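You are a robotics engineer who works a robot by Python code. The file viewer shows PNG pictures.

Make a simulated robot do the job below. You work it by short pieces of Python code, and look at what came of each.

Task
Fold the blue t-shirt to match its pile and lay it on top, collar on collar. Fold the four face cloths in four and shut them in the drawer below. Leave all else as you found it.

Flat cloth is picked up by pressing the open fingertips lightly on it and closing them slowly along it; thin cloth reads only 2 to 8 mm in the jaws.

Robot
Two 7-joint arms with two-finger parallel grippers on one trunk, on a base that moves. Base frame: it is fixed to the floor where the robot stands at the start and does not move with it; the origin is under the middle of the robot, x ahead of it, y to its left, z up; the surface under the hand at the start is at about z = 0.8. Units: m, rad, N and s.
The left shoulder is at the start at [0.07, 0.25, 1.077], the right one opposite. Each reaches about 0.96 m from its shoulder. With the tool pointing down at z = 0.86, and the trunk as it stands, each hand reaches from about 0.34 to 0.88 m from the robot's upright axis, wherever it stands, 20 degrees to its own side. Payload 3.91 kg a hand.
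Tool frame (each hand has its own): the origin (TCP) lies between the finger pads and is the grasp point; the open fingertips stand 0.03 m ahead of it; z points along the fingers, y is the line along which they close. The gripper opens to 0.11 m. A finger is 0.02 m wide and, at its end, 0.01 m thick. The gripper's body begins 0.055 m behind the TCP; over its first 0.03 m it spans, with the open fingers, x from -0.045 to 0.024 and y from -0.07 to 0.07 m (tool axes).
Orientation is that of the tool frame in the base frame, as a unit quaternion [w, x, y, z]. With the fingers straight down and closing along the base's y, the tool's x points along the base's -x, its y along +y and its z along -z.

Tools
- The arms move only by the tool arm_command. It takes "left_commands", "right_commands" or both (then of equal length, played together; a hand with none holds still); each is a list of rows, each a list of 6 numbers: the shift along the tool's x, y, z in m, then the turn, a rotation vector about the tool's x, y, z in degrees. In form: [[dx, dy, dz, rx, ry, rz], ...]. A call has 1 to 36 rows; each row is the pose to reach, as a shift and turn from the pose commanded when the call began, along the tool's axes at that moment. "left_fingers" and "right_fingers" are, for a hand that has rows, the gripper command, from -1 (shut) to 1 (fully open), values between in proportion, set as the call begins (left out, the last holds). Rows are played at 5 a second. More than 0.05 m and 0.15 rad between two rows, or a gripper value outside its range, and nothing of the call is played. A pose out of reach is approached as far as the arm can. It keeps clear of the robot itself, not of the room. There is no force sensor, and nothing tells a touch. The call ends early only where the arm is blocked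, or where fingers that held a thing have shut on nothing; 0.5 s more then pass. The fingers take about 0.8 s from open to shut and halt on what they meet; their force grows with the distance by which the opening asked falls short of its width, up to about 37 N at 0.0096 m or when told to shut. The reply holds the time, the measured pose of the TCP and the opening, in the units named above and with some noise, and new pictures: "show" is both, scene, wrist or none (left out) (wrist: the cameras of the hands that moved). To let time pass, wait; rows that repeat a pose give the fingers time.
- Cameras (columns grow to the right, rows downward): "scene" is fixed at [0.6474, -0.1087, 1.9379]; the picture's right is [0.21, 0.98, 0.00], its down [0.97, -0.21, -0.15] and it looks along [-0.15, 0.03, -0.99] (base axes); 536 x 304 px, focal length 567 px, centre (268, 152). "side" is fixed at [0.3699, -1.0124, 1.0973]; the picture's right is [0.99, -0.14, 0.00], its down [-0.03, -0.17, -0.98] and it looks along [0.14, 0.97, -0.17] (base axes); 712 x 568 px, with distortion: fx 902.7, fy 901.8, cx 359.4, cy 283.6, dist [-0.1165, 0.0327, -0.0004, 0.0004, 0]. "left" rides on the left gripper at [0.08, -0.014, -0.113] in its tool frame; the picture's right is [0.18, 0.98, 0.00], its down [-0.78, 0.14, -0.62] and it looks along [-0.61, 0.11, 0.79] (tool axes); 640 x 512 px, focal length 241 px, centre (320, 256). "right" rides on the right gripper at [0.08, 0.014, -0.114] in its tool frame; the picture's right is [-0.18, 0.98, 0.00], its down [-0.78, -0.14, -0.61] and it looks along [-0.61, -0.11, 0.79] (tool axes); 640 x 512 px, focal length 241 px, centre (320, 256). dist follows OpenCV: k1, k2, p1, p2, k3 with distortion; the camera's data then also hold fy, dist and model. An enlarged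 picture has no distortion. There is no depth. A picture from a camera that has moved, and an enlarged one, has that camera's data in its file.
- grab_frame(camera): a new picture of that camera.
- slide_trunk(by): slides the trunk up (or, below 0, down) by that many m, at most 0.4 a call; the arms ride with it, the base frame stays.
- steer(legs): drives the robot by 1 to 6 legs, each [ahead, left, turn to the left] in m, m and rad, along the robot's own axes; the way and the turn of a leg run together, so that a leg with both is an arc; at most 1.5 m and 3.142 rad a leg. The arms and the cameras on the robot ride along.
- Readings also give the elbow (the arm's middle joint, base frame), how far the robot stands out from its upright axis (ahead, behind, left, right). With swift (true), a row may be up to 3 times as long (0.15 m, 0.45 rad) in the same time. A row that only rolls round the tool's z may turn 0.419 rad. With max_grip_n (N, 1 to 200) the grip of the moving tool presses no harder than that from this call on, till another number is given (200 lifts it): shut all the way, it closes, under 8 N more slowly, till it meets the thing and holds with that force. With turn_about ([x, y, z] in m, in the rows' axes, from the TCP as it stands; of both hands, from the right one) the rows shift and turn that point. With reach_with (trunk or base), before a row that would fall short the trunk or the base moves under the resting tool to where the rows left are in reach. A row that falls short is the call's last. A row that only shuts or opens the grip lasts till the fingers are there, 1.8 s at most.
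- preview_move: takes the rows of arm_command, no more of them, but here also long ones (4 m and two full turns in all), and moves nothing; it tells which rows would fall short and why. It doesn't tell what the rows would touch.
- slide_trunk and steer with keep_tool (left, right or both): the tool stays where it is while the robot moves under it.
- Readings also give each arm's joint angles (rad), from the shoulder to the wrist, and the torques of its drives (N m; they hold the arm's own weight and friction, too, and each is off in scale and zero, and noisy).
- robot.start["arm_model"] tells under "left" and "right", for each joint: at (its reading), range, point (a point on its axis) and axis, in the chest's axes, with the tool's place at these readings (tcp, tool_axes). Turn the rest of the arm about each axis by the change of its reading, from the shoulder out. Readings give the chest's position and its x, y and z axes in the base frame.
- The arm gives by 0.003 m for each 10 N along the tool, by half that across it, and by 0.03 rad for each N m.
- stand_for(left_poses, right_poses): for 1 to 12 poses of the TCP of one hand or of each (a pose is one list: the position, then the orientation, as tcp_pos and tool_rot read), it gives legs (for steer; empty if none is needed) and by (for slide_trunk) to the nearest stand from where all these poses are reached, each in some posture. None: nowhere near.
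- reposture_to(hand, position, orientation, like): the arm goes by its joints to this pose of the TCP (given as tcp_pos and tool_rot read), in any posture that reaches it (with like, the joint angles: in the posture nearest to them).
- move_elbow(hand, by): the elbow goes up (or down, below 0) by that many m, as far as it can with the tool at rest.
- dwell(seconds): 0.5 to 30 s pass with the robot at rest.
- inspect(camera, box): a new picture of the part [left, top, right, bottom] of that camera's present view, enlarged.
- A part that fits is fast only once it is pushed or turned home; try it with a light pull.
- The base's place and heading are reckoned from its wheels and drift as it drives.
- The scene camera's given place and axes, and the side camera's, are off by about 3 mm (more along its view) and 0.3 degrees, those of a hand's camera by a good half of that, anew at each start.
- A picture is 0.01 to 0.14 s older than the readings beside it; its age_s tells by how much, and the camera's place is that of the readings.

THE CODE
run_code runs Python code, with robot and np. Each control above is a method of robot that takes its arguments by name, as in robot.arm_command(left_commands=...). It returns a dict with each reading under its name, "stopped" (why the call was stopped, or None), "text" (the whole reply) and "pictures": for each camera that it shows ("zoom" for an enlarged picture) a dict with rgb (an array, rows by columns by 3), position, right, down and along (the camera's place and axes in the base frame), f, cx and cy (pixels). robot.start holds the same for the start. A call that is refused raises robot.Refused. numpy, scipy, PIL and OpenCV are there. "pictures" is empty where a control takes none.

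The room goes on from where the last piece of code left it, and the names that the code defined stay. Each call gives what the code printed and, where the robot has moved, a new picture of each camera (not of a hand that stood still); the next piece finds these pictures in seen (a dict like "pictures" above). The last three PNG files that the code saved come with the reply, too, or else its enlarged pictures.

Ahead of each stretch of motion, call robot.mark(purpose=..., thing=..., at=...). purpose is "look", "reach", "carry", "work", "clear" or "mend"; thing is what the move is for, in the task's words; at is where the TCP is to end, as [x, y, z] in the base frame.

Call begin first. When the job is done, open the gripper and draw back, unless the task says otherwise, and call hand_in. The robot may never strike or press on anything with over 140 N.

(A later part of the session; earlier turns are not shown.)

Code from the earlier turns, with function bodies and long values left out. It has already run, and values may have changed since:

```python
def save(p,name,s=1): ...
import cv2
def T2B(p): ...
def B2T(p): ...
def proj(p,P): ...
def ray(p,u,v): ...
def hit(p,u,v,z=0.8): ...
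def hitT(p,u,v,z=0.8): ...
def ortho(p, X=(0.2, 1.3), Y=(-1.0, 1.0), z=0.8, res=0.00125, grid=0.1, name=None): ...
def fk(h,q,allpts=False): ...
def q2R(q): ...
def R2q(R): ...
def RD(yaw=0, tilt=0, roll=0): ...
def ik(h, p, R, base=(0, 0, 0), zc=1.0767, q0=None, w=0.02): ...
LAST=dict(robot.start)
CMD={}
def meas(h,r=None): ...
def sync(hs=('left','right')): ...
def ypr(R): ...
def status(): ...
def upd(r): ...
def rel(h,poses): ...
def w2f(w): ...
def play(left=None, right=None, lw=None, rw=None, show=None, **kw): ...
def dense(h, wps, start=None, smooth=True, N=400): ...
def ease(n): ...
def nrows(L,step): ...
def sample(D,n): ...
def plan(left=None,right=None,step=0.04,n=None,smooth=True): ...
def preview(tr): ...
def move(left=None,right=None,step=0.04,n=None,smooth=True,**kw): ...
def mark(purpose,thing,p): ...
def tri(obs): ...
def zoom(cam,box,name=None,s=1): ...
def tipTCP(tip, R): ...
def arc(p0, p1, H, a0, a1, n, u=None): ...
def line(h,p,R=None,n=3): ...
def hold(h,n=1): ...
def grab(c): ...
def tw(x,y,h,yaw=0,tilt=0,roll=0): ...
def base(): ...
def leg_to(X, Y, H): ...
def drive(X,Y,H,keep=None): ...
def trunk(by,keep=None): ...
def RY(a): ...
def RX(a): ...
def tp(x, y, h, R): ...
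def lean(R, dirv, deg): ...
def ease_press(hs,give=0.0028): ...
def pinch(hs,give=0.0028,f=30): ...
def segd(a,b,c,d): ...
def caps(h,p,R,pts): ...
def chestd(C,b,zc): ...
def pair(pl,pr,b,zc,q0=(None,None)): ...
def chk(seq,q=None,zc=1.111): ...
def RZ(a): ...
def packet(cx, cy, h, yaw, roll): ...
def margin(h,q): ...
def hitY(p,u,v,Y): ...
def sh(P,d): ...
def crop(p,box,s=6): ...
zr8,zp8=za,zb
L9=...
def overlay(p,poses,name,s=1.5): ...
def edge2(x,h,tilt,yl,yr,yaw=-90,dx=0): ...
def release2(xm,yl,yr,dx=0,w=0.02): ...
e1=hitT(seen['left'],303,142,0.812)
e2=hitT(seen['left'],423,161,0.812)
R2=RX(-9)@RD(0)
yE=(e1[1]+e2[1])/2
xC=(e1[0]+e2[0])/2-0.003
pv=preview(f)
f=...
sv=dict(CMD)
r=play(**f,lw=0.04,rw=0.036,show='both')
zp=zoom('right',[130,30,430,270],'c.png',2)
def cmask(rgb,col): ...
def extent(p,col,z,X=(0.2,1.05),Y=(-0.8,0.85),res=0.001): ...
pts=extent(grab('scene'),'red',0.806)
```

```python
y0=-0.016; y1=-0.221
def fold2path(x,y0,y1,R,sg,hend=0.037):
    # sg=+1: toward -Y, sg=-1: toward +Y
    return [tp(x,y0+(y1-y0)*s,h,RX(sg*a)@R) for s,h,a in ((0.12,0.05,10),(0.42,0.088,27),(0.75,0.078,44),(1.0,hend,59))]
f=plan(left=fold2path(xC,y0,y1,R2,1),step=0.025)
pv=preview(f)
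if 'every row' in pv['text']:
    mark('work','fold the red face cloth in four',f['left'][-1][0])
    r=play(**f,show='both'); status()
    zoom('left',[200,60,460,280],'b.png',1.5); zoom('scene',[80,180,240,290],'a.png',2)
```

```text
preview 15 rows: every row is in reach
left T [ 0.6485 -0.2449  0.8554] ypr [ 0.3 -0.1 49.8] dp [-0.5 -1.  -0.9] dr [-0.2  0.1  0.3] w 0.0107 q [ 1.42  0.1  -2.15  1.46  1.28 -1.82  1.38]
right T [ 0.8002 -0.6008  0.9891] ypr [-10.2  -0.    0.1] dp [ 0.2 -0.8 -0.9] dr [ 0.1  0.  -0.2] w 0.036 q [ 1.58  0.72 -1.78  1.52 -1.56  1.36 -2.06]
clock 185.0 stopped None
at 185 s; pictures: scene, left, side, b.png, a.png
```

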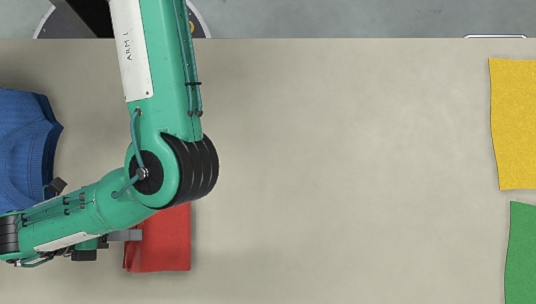

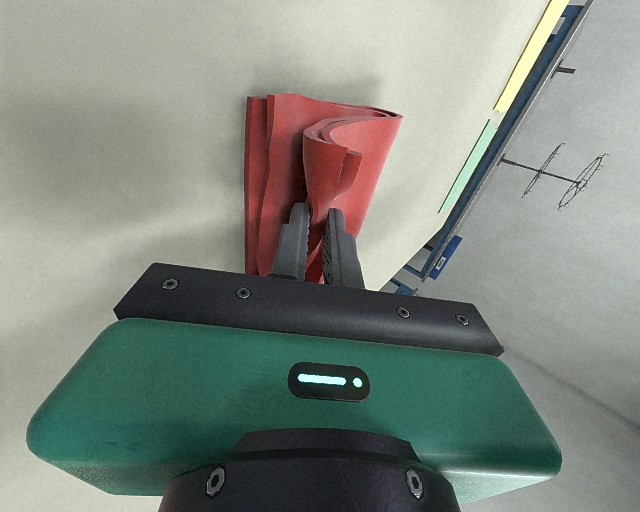

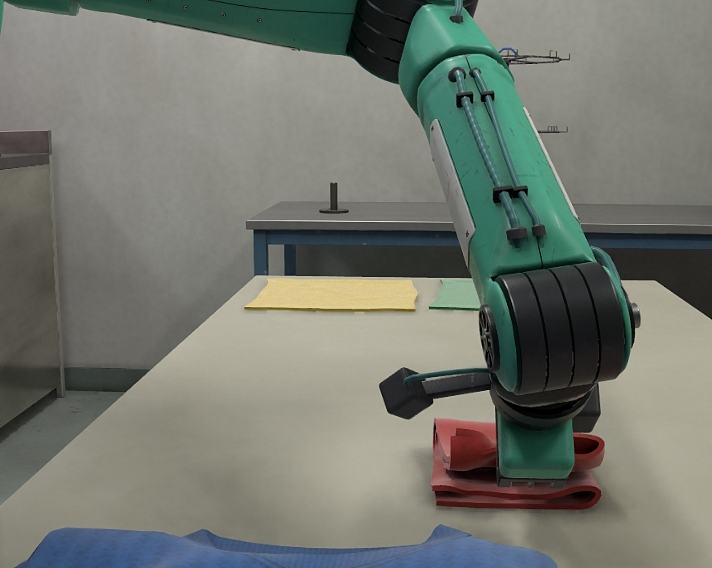

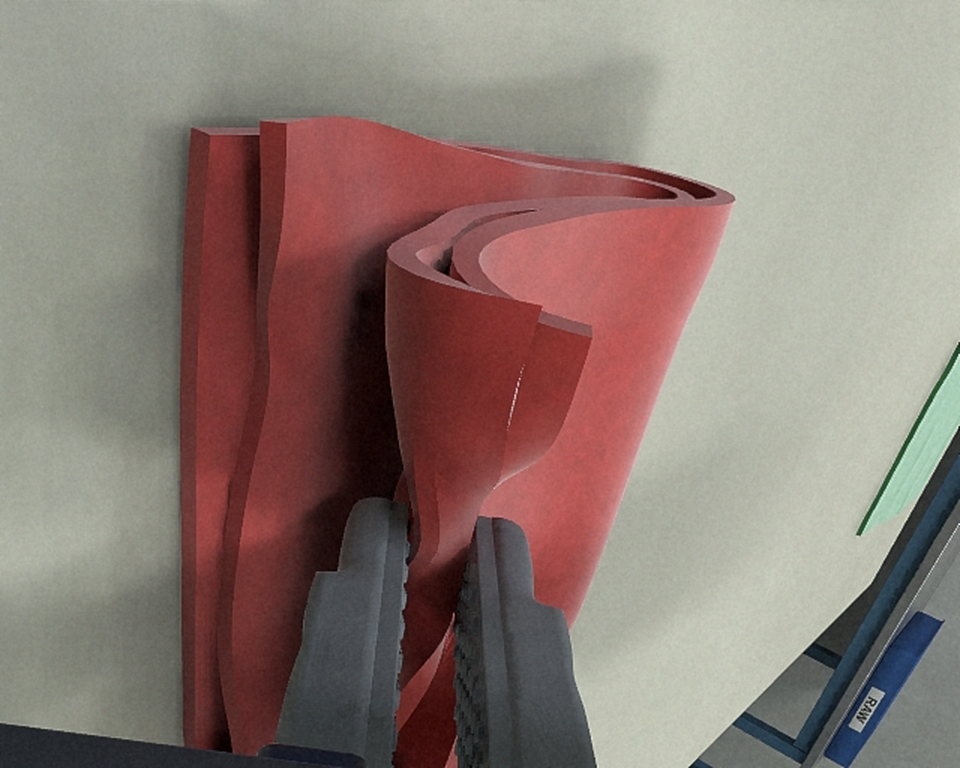

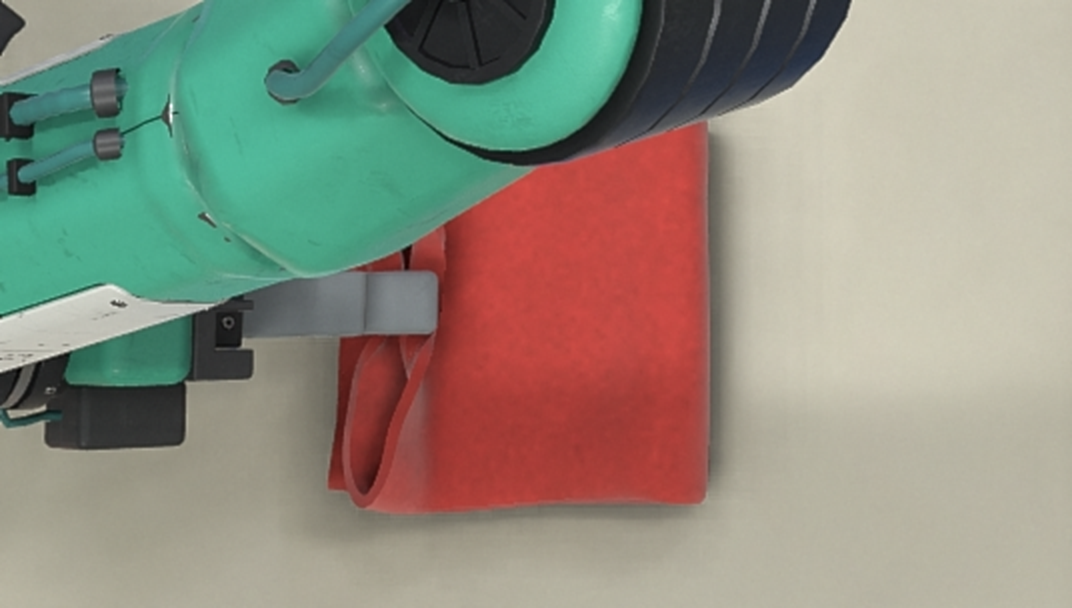

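```python
mark('clear','let go of the red face cloth',(xC,-0.27,0.95))
play(left=hold('left'),lw=0.03)
g=[tp(xC,y1-0.035,0.05,RX(55)@R2),tp(xC,y1-0.05,0.085,RX(35)@R2),tp(xC,y1-0.02,0.115,RD(0))]
r=move(left=g,step=0.035,show='both'); status()
zoom('left',[200,30,460,250],'b.png',1.5); zoom('side',[400,390,640,530],'a.png',1.5)
```

```text
left T [ 0.6485 -0.2414  0.9449] ypr [ 0.1  0.1 -0.1] dp [-0.4 -0.4 -0.1] dr [-0.1 -0.1  0.1] w 0.0296 q [ 1.48  0.59 -1.79  1.84  1.42 -1.33  1.17]
right T [ 0.8    -0.6001  0.9892] ypr [-10.2  -0.    0.1] dp [ 0.  -0.1 -0.8] dr [ 0.1  0.  -0.2] w 0.036 q [ 1.58  0.72 -1.78  1.52 -1.56  1.36 -2.06]
clock 188.3 stopped None
at 188 s; pictures: scene, left, side, b.png, a.png
```

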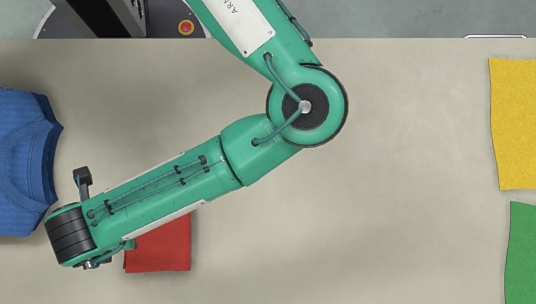

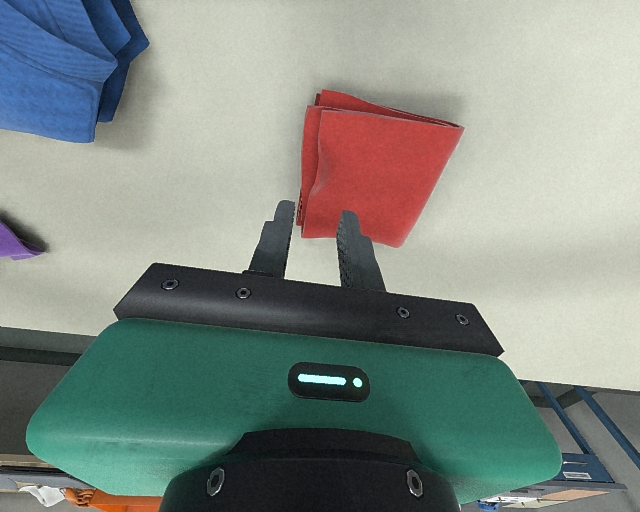

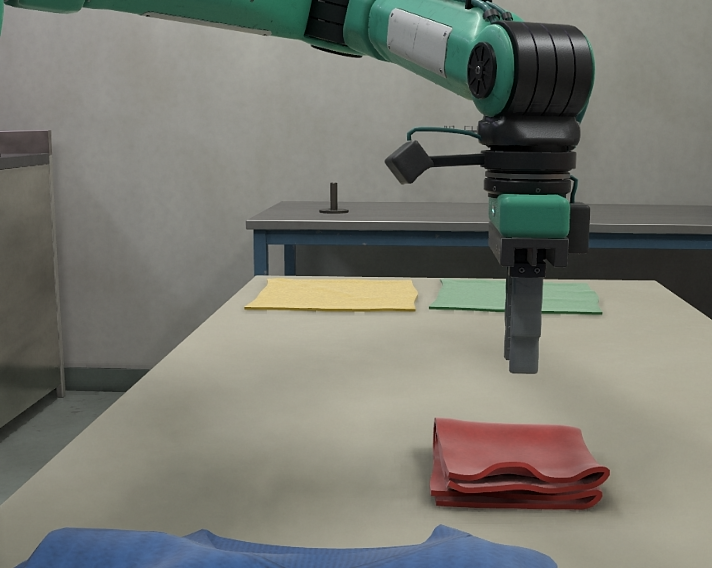

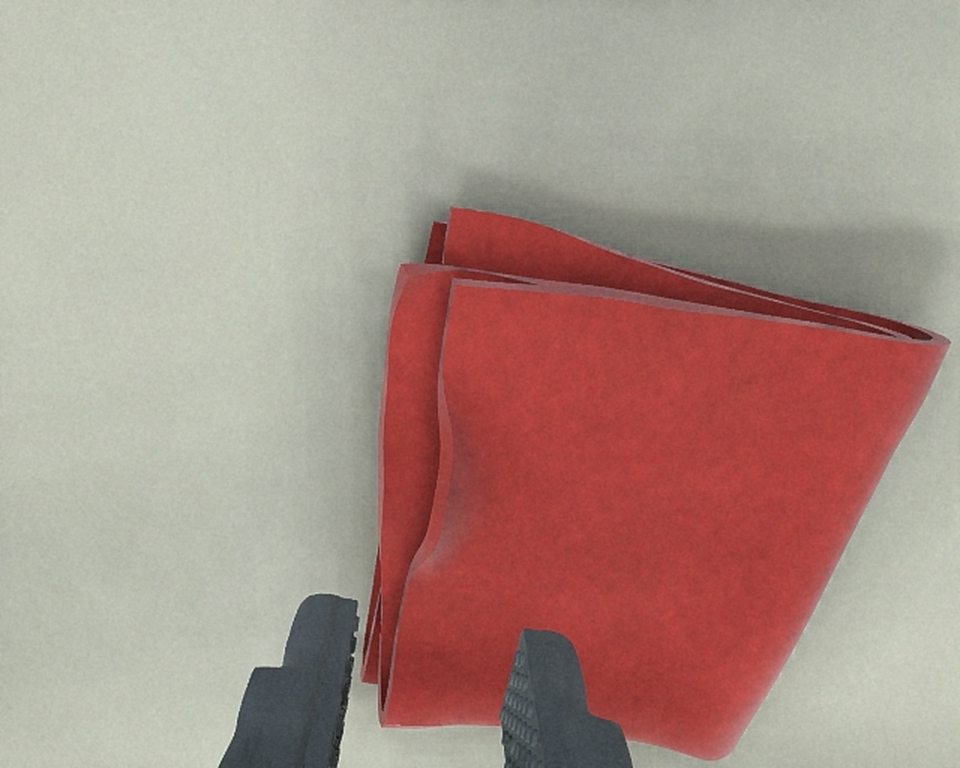

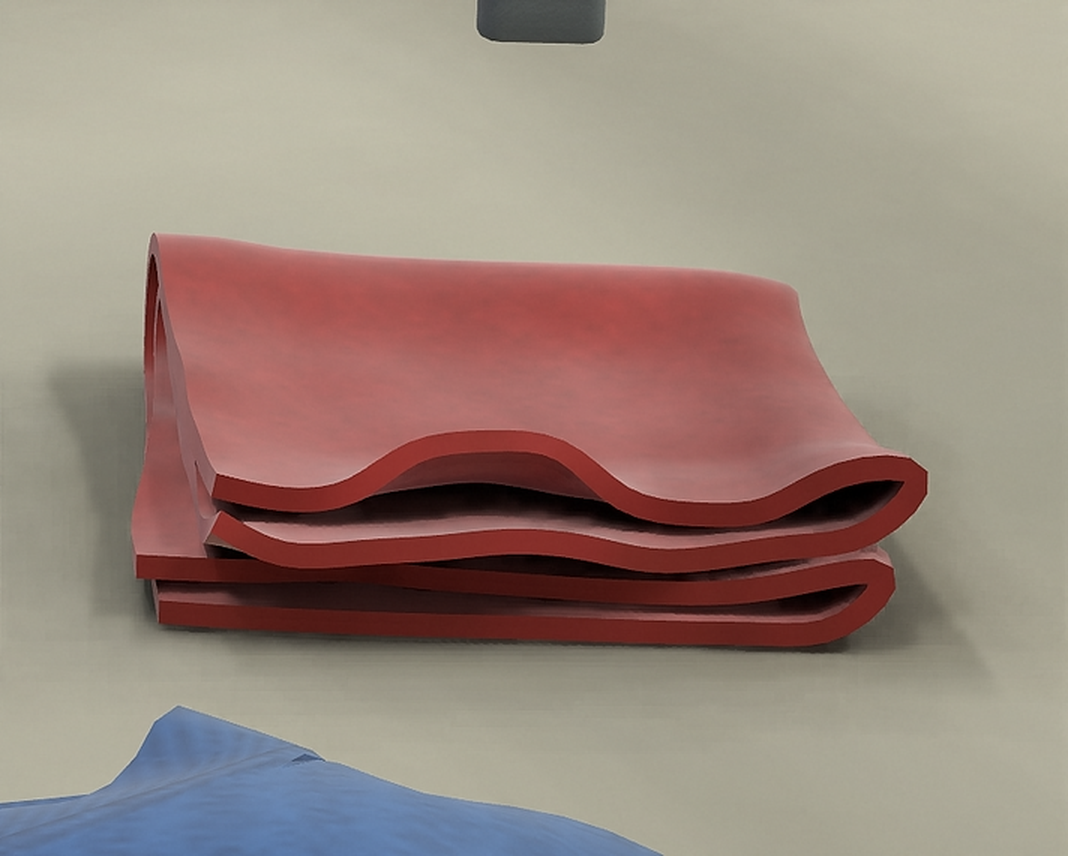

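```python
C=hitT(zp,566/2,17/2,0.809); print('C',C,hitT(zp,680/2,190/2,0.81),hitT(zp,470/2,145/2,0.812))
print('D',tri([(zp,727/2,842/2),(L9['right'],199.5,223.5)]),tri([(zp,727/2,842/2),(zp8,775/2,722/2)]))
print('E',tri([(zp,804/2,706/2),(L9['right'],222.5,184)]))
RC=lean(RD(12,12),(-0.2,0.98),5); RDD=lean(RD(-15,-8),(0.26,0.97),5)
q0=(np.array(LAST['left_joint angles']),np.array(LAST['right_joint angles']))
for H in (0,-6,-12):
    chk([(tp(0.698,-0.615,0.004,RC),tp(0.858,-0.664,0.004,RDD),(0.12,-0.42,H),1.26)],q0)
```

```text
C [ 0.6818 -0.611   0.809 ] [ 0.7168 -0.6007  0.81  ] [ 0.6933 -0.6408  0.812 ]
D (array([ 0.8774, -0.6584,  0.8107]), [0.0013, 0.0013]) (array([ 0.8715, -0.6541,  0.8182]), [0.0035, 0.0035])
E (array([ 0.8421, -0.6178,  0.8119]), [0.0005, 0.0005])
(0.12, -0.42, 0) L [ 1.25 -0.2  -1.83  1.08  1.15 -1.18  1.65] 0.0 R [ 1.3   0.27 -1.77  0.61 -1.49  1.37 -2.52] 0.0 d0.038 c0.18
(0.12, -0.42, -6) L [ 1.26 -0.06 -1.81  1.2   1.12 -1.2   1.73] 0.0 R [ 1.26 -0.04 -1.74  0.18 -1.5   1.4  -2.74] 0.001 d-0.002 c0.20
(0.12, -0.42, -12) L [ 1.26  0.08 -1.8   1.31  1.1  -1.21  1.81] 0.0 R [ 1.26 -0.18 -1.74  0.11 -1.53  1.35 -2.77] 0.021 d-0.012 c0.19
at 188 s; pictures: none, as the robot has not moved
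```

```python
pC=tp(0.699,-0.619,0.004,RC); pD=tp(0.859,-0.665,0.004,RDD)
f=plan(left=[tp(0.675,-0.48,0.14,RD(8,8)),tp(0.695,-0.60,0.10,RC),tp(0.699,-0.619,0.06,RC)],right=[tp(0.855,-0.66,0.12,RDD),tp(0.859,-0.665,0.06,RDD)],step=0.042)
pv=preview({'left':f['left']+[pC],'right':f['right']+[pD]})
if 'every row' in pv['text']:
    mark('reach','the purple face cloth: two corners',pC[0])
    r=play(**f,lw=0.03,rw=0.03,show='both'); status(); sync()
    za=zoom('left',[200,100,440,292]); zb=zoom('right',[200,100,440,292])
    overlay(za,[(pC,0.03)],'a.png'); overlay(zb,[(pD,0.03)],'b.png')
```

```text
preview 13 rows: every row is in reach
left T [ 0.6933 -0.6174  0.8897] ypr [13.2 12.  -5. ] dp [1.  0.4 0.5] dr [ 0.1 -0.1  0.1] w 0.0296 q [ 1.33 -0.31 -1.8   1.08  1.22 -1.24  1.61]
right T [ 0.863  -0.6638  0.8889] ypr [-15.6  -7.9  -4.9] dp [-0.7 -0.2 -0.7] dr [ 0.1 -0.1  0.1] w 0.0299 q [ 1.41  0.56 -1.8   1.   -1.48  1.39 -2.33]
clock 191.7 stopped None
at 192 s; pictures: scene, right, left, side, a.png, b.png
```

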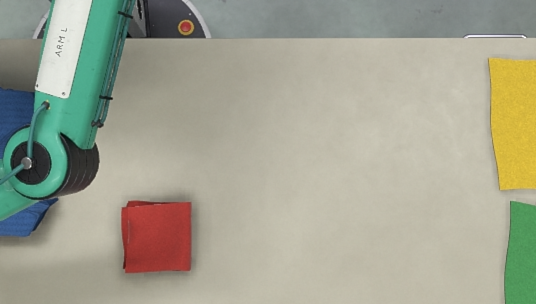

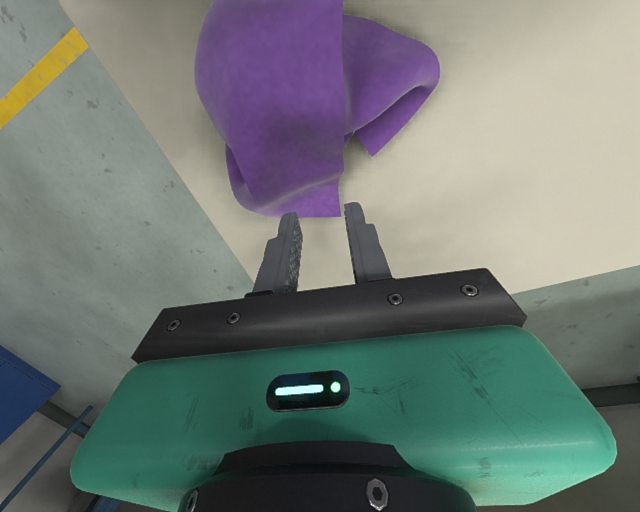

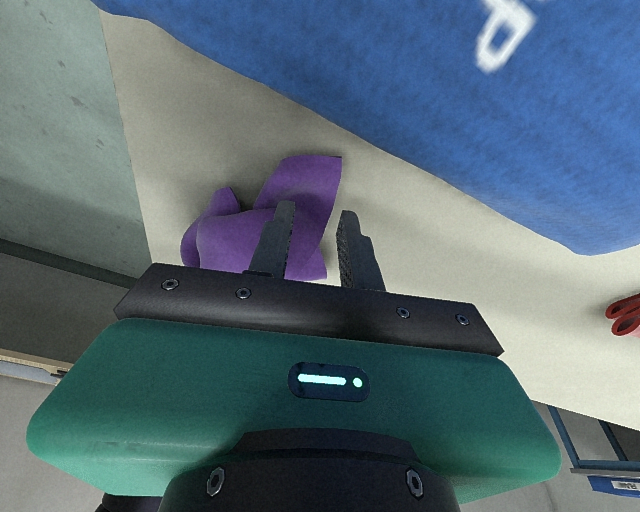

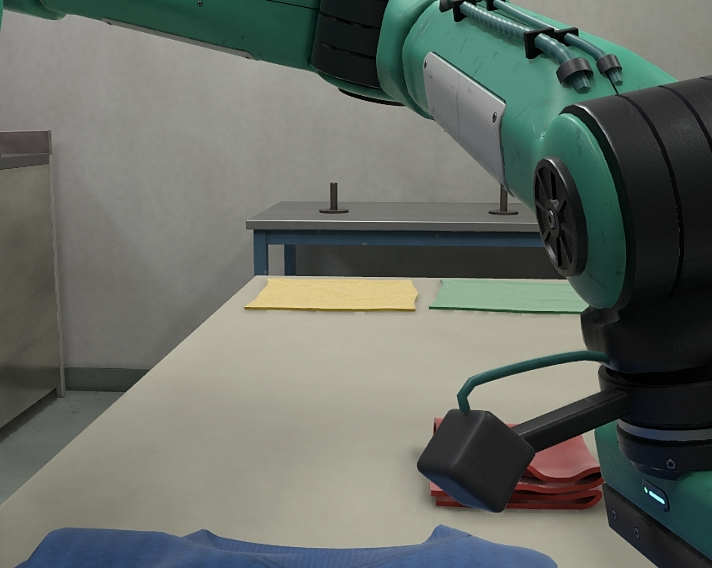

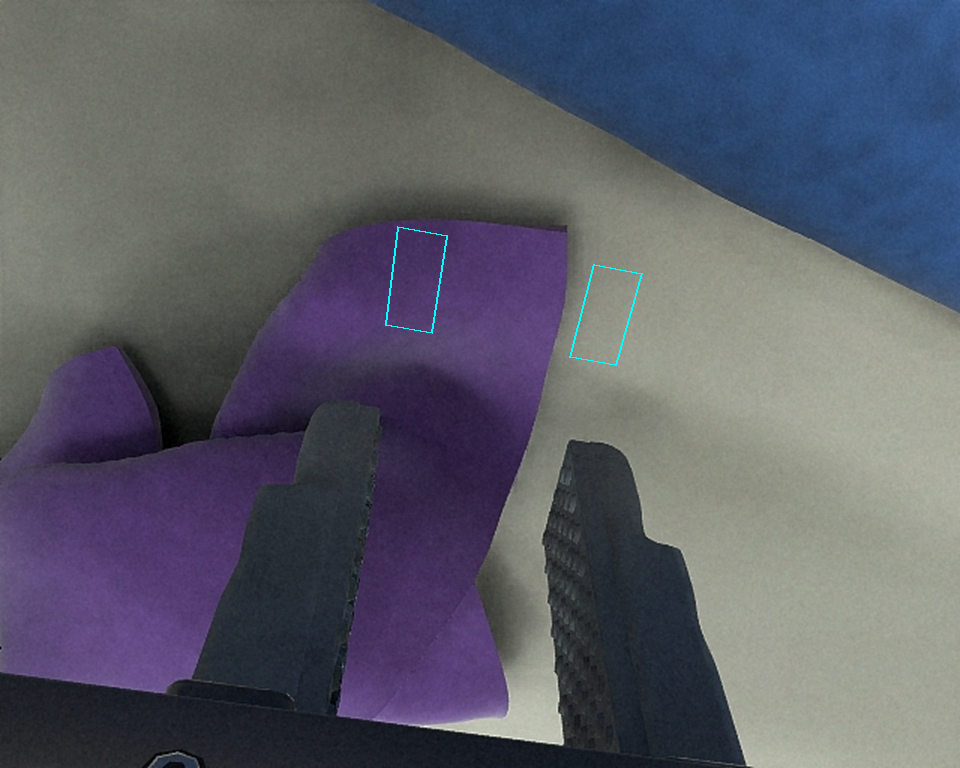

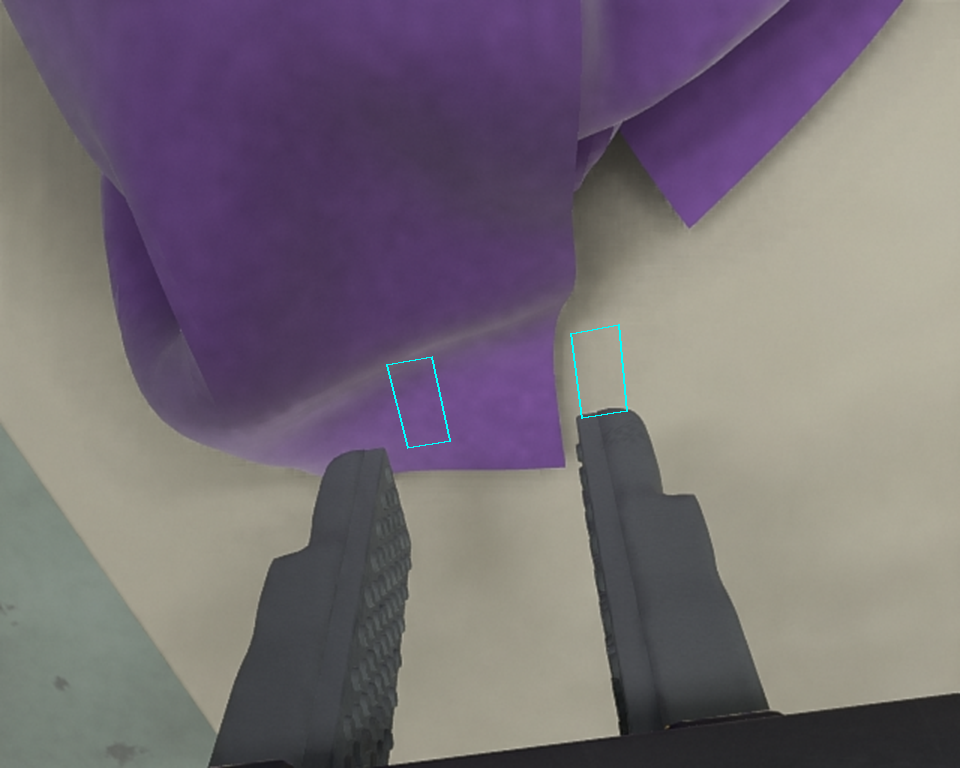

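```python
RC=lean(RD(12,10),(-0.2,0.98),5)
pC=tp(0.700,-0.6195,0.004,RC); pD=tp(0.862,-0.667,0.005,RDD)
r=play(left=line('left',*pC,n=4),right=line('right',*pD,n=4)); status()
zoom('left',[230,130,410,274],'b.png'); zoom('right',[230,130,410,274],'c.png')
```

```text
left T [ 0.6941 -0.619   0.8357] ypr [13.1 10.  -5.4] dp [-0.3 -0.9  2.3] dr [-0.3 -0.1  0.2] w 0.0296 q [ 1.24 -0.35 -1.84  0.95  1.22 -1.17  1.54]
right T [ 0.8665 -0.6649  0.8374] ypr [-15.7  -7.8  -4.8] dp [-0.2  0.6  2.8] dr [ 0.2 -0.2 -0. ] w 0.0299 q [ 1.33  0.51 -1.8   0.88 -1.49  1.33 -2.4 ]
clock 192.9 stopped None
at 193 s; pictures: scene, right, left, side, b.png, c.png
```

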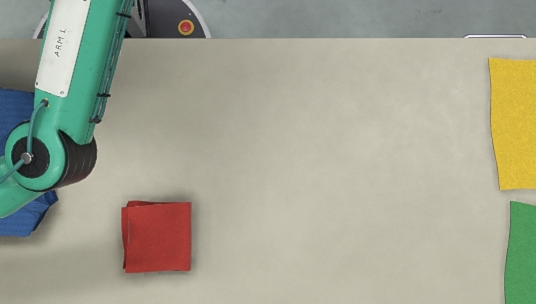

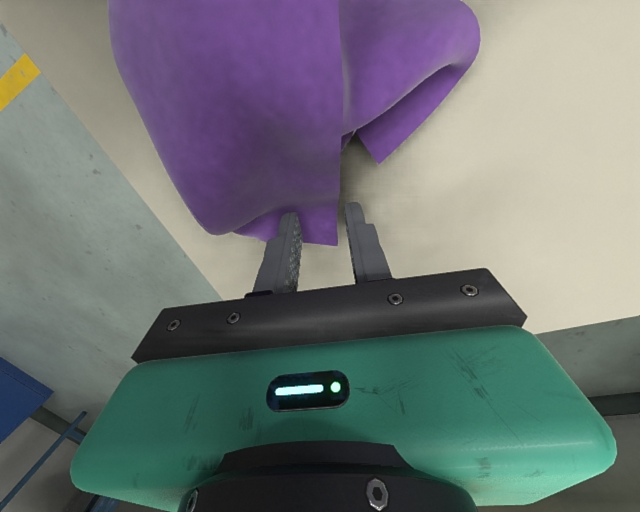

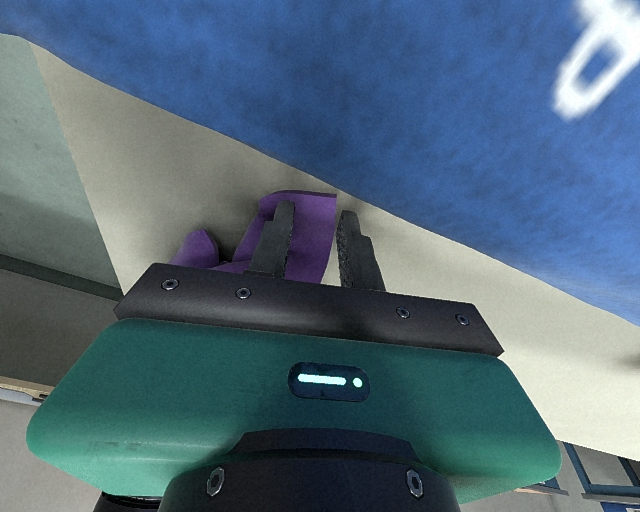

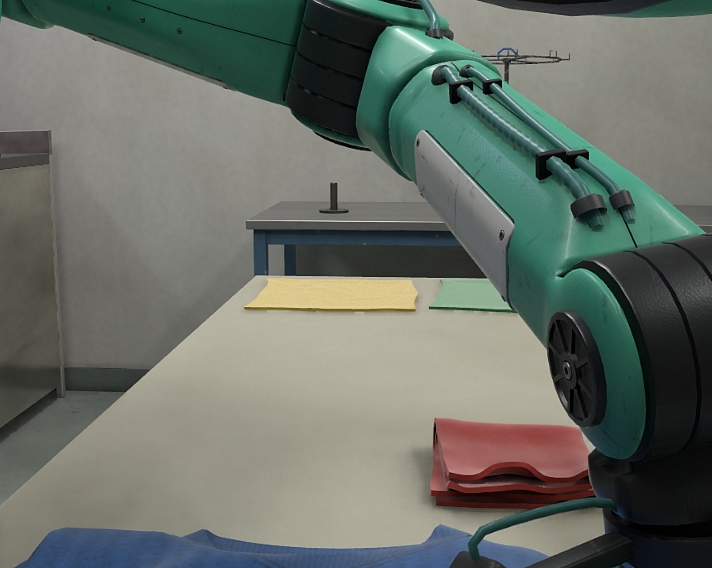

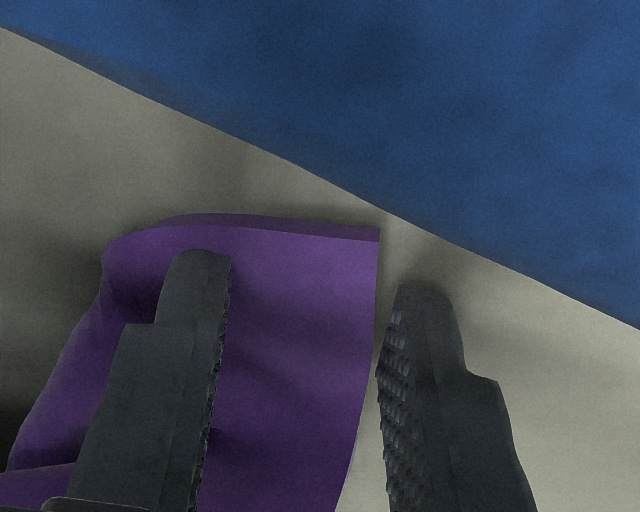

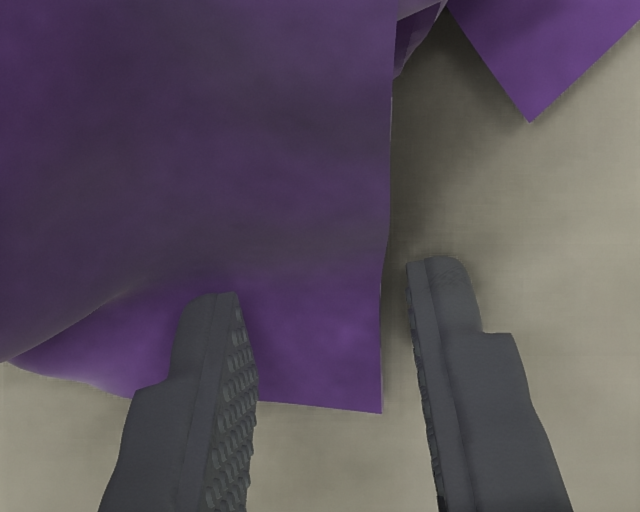

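```python
pinch(('left','right'),give=0.003,f=25); status()
f=plan(left=[tp(0.712,-0.595,0.12,RD(0,8)),tp(0.735,-0.46,0.27,RD(-45,3)),tp(0.72,-0.22,0.335,RD(-84)),tp(0.615,-0.02,0.325,RD(-90))],
       right=[tp(0.867,-0.665,0.12,RD(-22,-5)),tp(0.855,-0.62,0.27,RD(-50,-2)),tp(0.745,-0.435,0.335,RD(-84)),tp(0.615,-0.243,0.325,RD(-90))],step=0.036)
print(np.round([np.linalg.norm(a[0]-b[0]) for a,b in zip(f['left'],f['right'])],3))
pv=preview(f)
if 'every row' in pv['text'] and min(LAST['left_grip_width'],LAST['right_grip_width'])>0.002:
    mark('carry','the purple face cloth, to open it out',(0.615,0.34,1.155))
    r=play(**f,show='both'); status()
```

```text
left T [ 0.6937 -0.6197  0.8363] ypr [12.7  9.9 -5.3] dp [-0.6 -1.6  3.6] dr [-0.3  0.  -0.2] w 0.0043 q [ 1.24 -0.35 -1.83  0.95  1.22 -1.17  1.53]
right T [ 0.8669 -0.6655  0.8375] ypr [-16.1  -8.   -5.2] dp [0.2 0.1 3.1] dr [-0.2  0.1 -0.3] w 0.0049 q [ 1.33  0.5  -1.8   0.87 -1.49  1.34 -2.39]
clock 196.3 stopped None
[0.179 0.178 0.177 0.177 0.177 0.177 0.177 0.178 0.179 0.181 0.178 0.174 0.172 0.172 0.173 0.177 0.182 0.188 0.196 0.203 0.21  0.214 0.218 0.221
 0.222 0.223]
preview 26 rows: every row is in reach
left T [ 0.614  -0.0201  1.1529] ypr [-89.9   0.3   0. ] dp [-1.  -0.1 -2.1] dr [-0.3 -0.   0.1] w 0.0041 q [ 1.68  1.11 -1.48  1.93  1.68 -1.73 -0.84]
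right T [ 0.6164 -0.2426  1.1553] ypr [-89.9  -0.    0. ] dp [1.4 0.4 0.3] dr [0.  0.  0.1] w 0.0046 q [ 1.86  0.04 -1.68  1.55 -1.28  1.48  0.02]
clock 202.9 stopped None
at 203 s; pictures: scene, right, left, side
```

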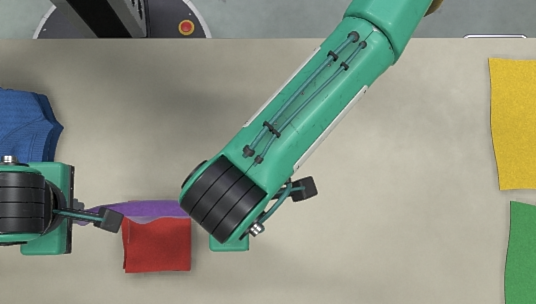

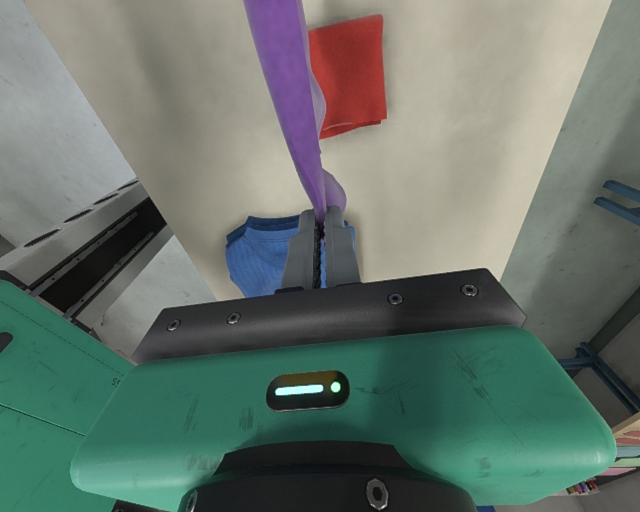

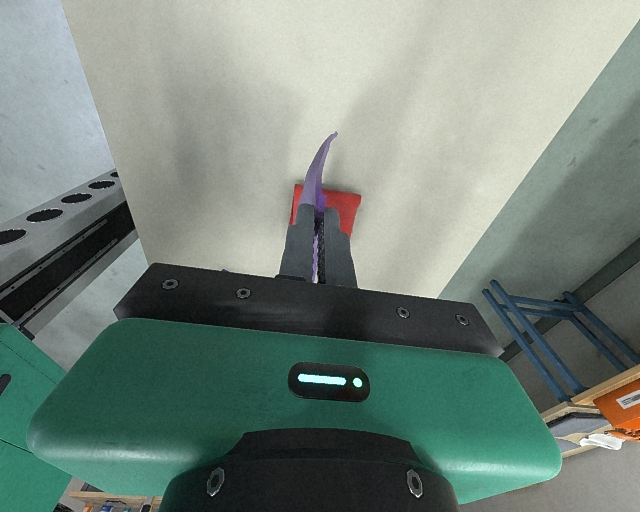

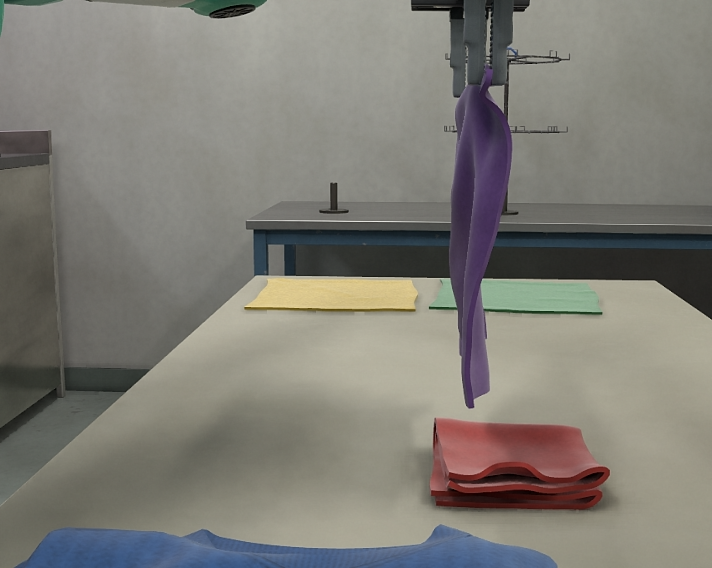

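```python
b=base(); drive(b[0],b[1]+0.35,b[2]); status()
yl=meas('left')[0][1]+0.004; yr=yl-0.231
W=[edge2(0.578,0.275,0,yl,yr),edge2(0.62,0.22,-3,yl,yr),edge2(0.70,0.148,-8,yl,yr),edge2(0.762,0.088,-8,yl,yr)]
f=plan(left=[w[0] for w in W],right=[w[1] for w in W],step=0.025)
pv=preview(f)
if 'every row' in pv['text']:
    mark('work','lay the purple face cloth out and fold it in half',(0.585,yl,0.845))
    r=play(**f,show='both'); status()
    ortho(r['pictures']['scene'],X=(0.45,0.8),Y=(0.0,0.45),z=0.805,res=0.0005,grid=0.02,name='a.png')
```

```text
base [ 0.118  -0.0527  5.5739] None
left T [0.6151 0.3387 1.1526] ypr [-90.3   0.3   0. ] dp [0. 0. 0.] dr [0. 0. 0.] w 0.0041 q [ 1.68  1.11 -1.48  1.93  1.68 -1.73 -0.84]
right T [0.6164 0.1161 1.1554] ypr [-90.4  -0.    0. ] dp [0. 0. 0.] dr [0. 0. 0.] w 0.0046 q [ 1.86  0.04 -1.68  1.56 -1.28  1.48  0.02]
clock 209.2 stopped None
preview 16 rows: every row is in reach
left T [0.7671 0.3423 0.9178] ypr [-90.    0.1  -8. ] dp [ 0.9 -0.4  0.1] dr [-0.1 -0.   0. ] w 0.0041 q [ 1.36  0.7  -1.62  1.21  1.54 -1.47 -1.15]
right T [0.7663 0.1124 0.9171] ypr [-89.8  -0.1  -7.9] dp [ 0.2  0.7 -0.6] dr [ 0.1 -0.1  0.2] w 0.0046 q [ 1.44 -0.12 -1.84  0.84 -1.38  1.36 -0.54]
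clock 213.4 stopped None
at 213 s; pictures: scene, right, left, side, a.png
```

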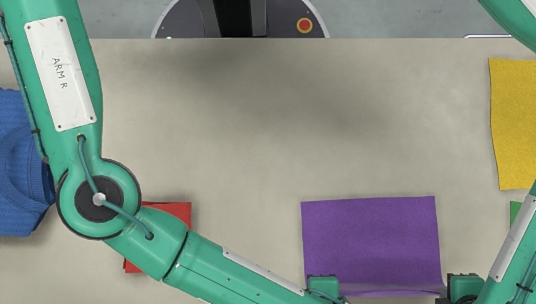

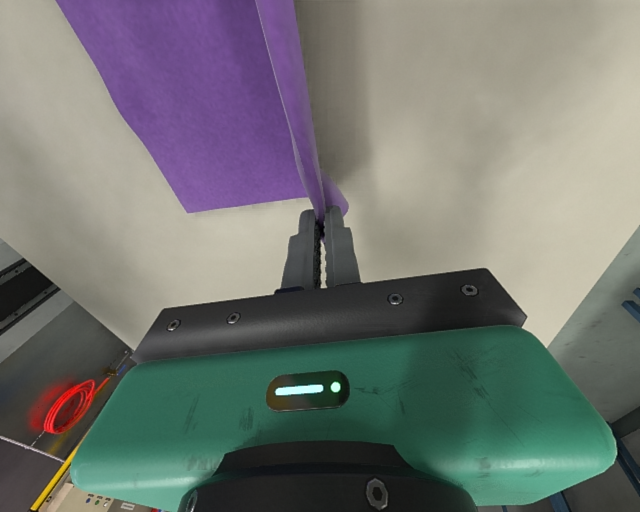

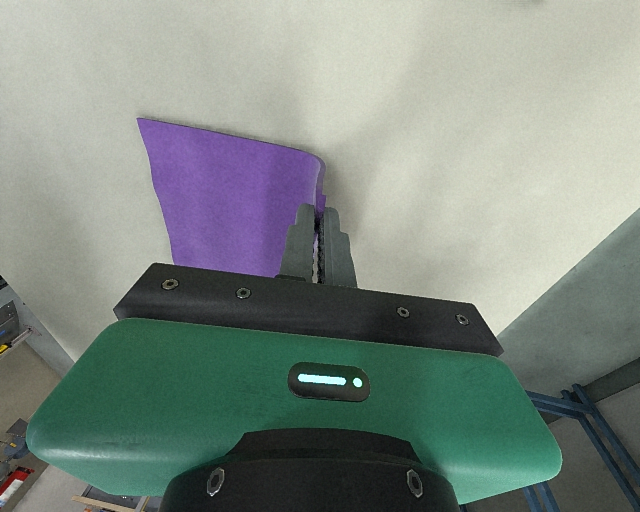

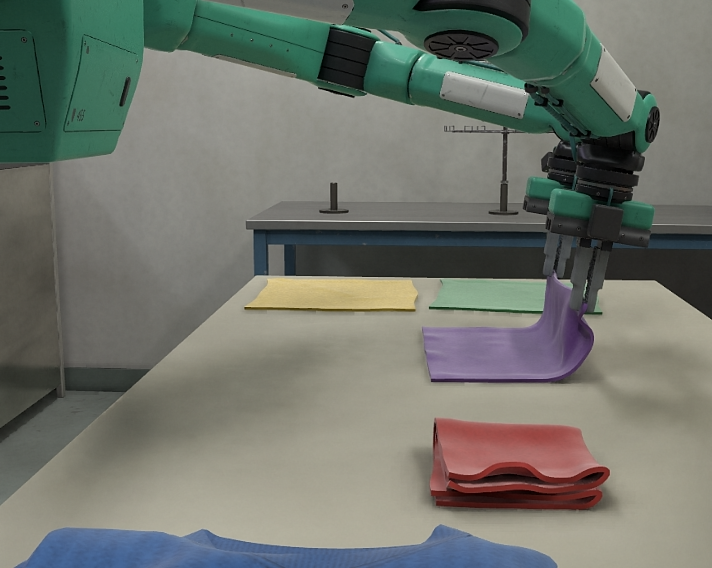

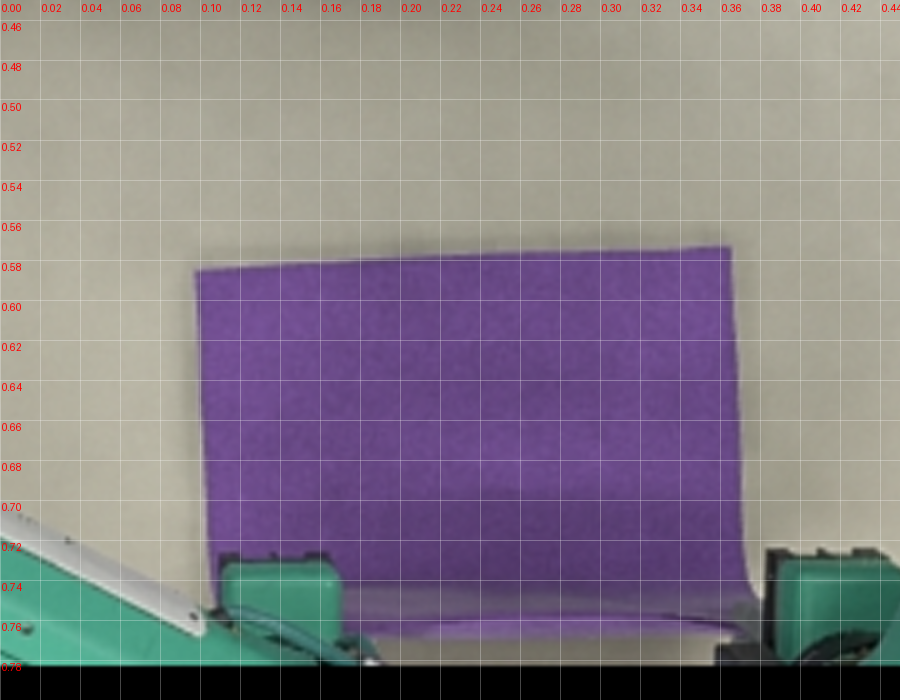

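```python
cl=hitT(seen['left'],137.5,118,0.807); cr=hitT(seen['right'],188,212.5,0.807); print(cl,cr)
def fold1(cl,cr,inl=0.018,inr=0.018,back=0.021):
    t=(cl-cr)[:2]; L=np.linalg.norm(t); t/=L; n=np.array([t[1],-t[0]]); yaw=-90+np.degrees(np.arctan2(-t[0],t[1]))
    a=cl[:2]-t*inl+n*back; b=cr[:2]+t*inr+n*back
    def st(d,h,tilt):
        R=lean(RD(yaw),-n,tilt); return tp(*(a+n*d),h,R),tp(*(b+n*d),h,R)
    print('span',np.linalg.norm(a-b),'yaw',yaw)
    return st
st=fold1(cl,cr,0.019,0.016)
W=[st(0.095,0.085,18),st(0.038,0.06,38),st(0,0.026,50)]
f=plan(left=[w[0] for w in W],right=[w[1] for w in W],step=0.03)
pv=preview(f)
if 'every row' in pv['text']:
    r=play(**f,show='both'); status()
    ortho(r['pictures']['scene'],X=(0.45,0.8),Y=(0.0,0.45),z=0.81,res=0.0005,grid=0.02,name='a.png')
```

```text
[0.5773 0.3571 0.807 ] [0.592  0.0913 0.807 ]
span 0.23124866443604697 yaw -86.83073939073041
preview 13 rows: every row is in reach
left T [0.5759 0.3378 0.8456] ypr [-87.3  -0.   49.9] dp [-0.4 -0.3  0.3] dr [ 0.   0.1 -0.4] w 0.0041 q [ 0.82  1.24 -1.65  2.12 -0.17 -0.85  0.1 ]
right T [0.5886 0.1071 0.8451] ypr [-86.7   0.1  49.8] dp [-0.5 -0.  -0.2] dr [-0.1  0.2  0.2] w 0.0043 q [ 1.41 -0.2  -2.26  1.69 -2.59  1.5   0.78]
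clock 216.4 stopped None
at 216 s; pictures: scene, right, left, side, a.png
```

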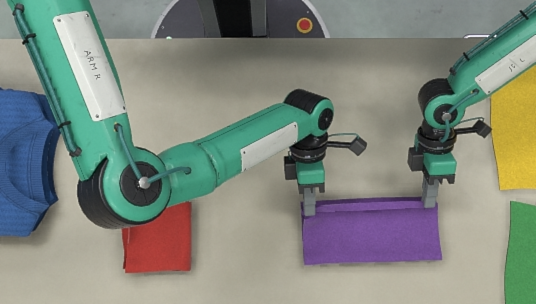

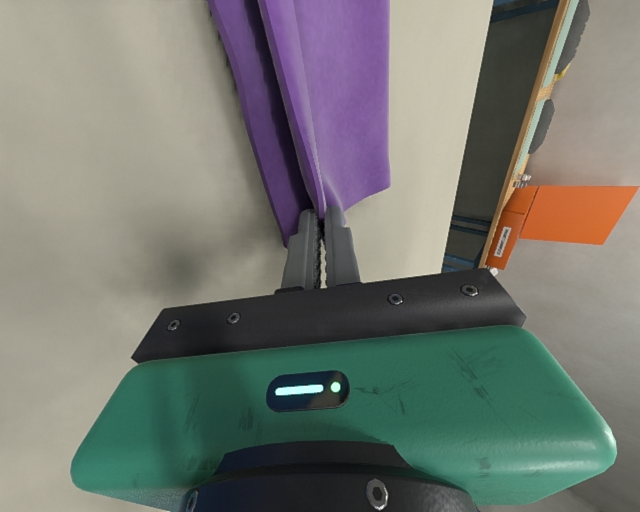

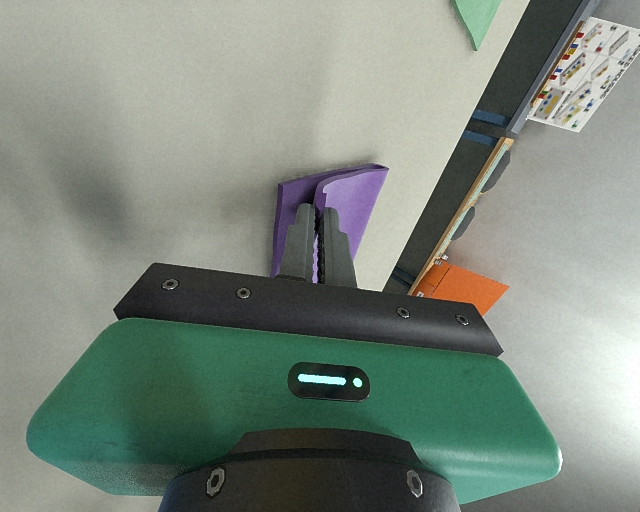

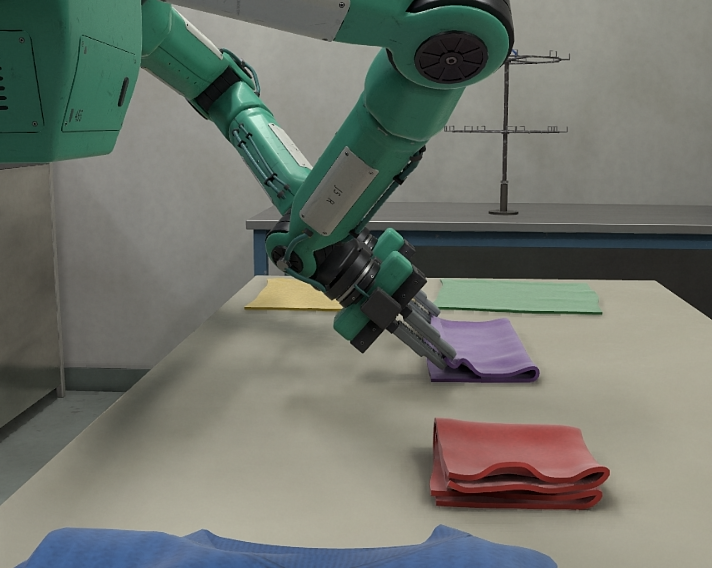

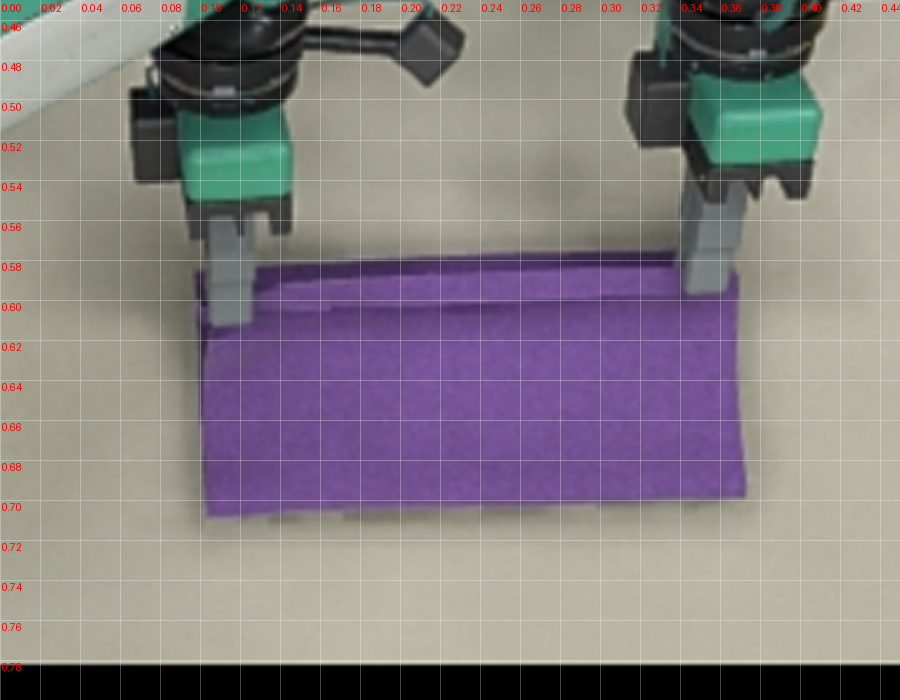

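```python
W=[st(-0.03,0.045,46),st(-0.04,0.085,28),st(-0.005,0.125,5)]
mark('clear','let go of the purple face cloth',W[-1][0][0])
play(left=hold('left'),right=hold('right'),lw=0.024,rw=0.024)
r=move(left=[w[0] for w in W],right=[w[1] for w in W],step=0.04,show='both'); status()
zoom('side',[405,300,565,400],'b.png',1.5)
```

```text
left T [0.5917 0.3394 0.9546] ypr [-86.8   0.    4.8] dp [-0.   0.5 -0.3] dr [-0.   0.2  0.1] w 0.0241 q [ 1.3   1.17 -1.57  2.02  1.3  -1.34 -0.73]
right T [0.6046 0.1081 0.9547] ypr [-86.8  -0.1   5. ] dp [ 0.1  0.1 -0.2] dr [ 0.1 -0.   0.1] w 0.0244 q [ 1.52  0.04 -1.81  1.63 -1.74  1.34  0.1 ]
clock 220.0 stopped None
at 220 s; pictures: scene, right, left, side, b.png
```

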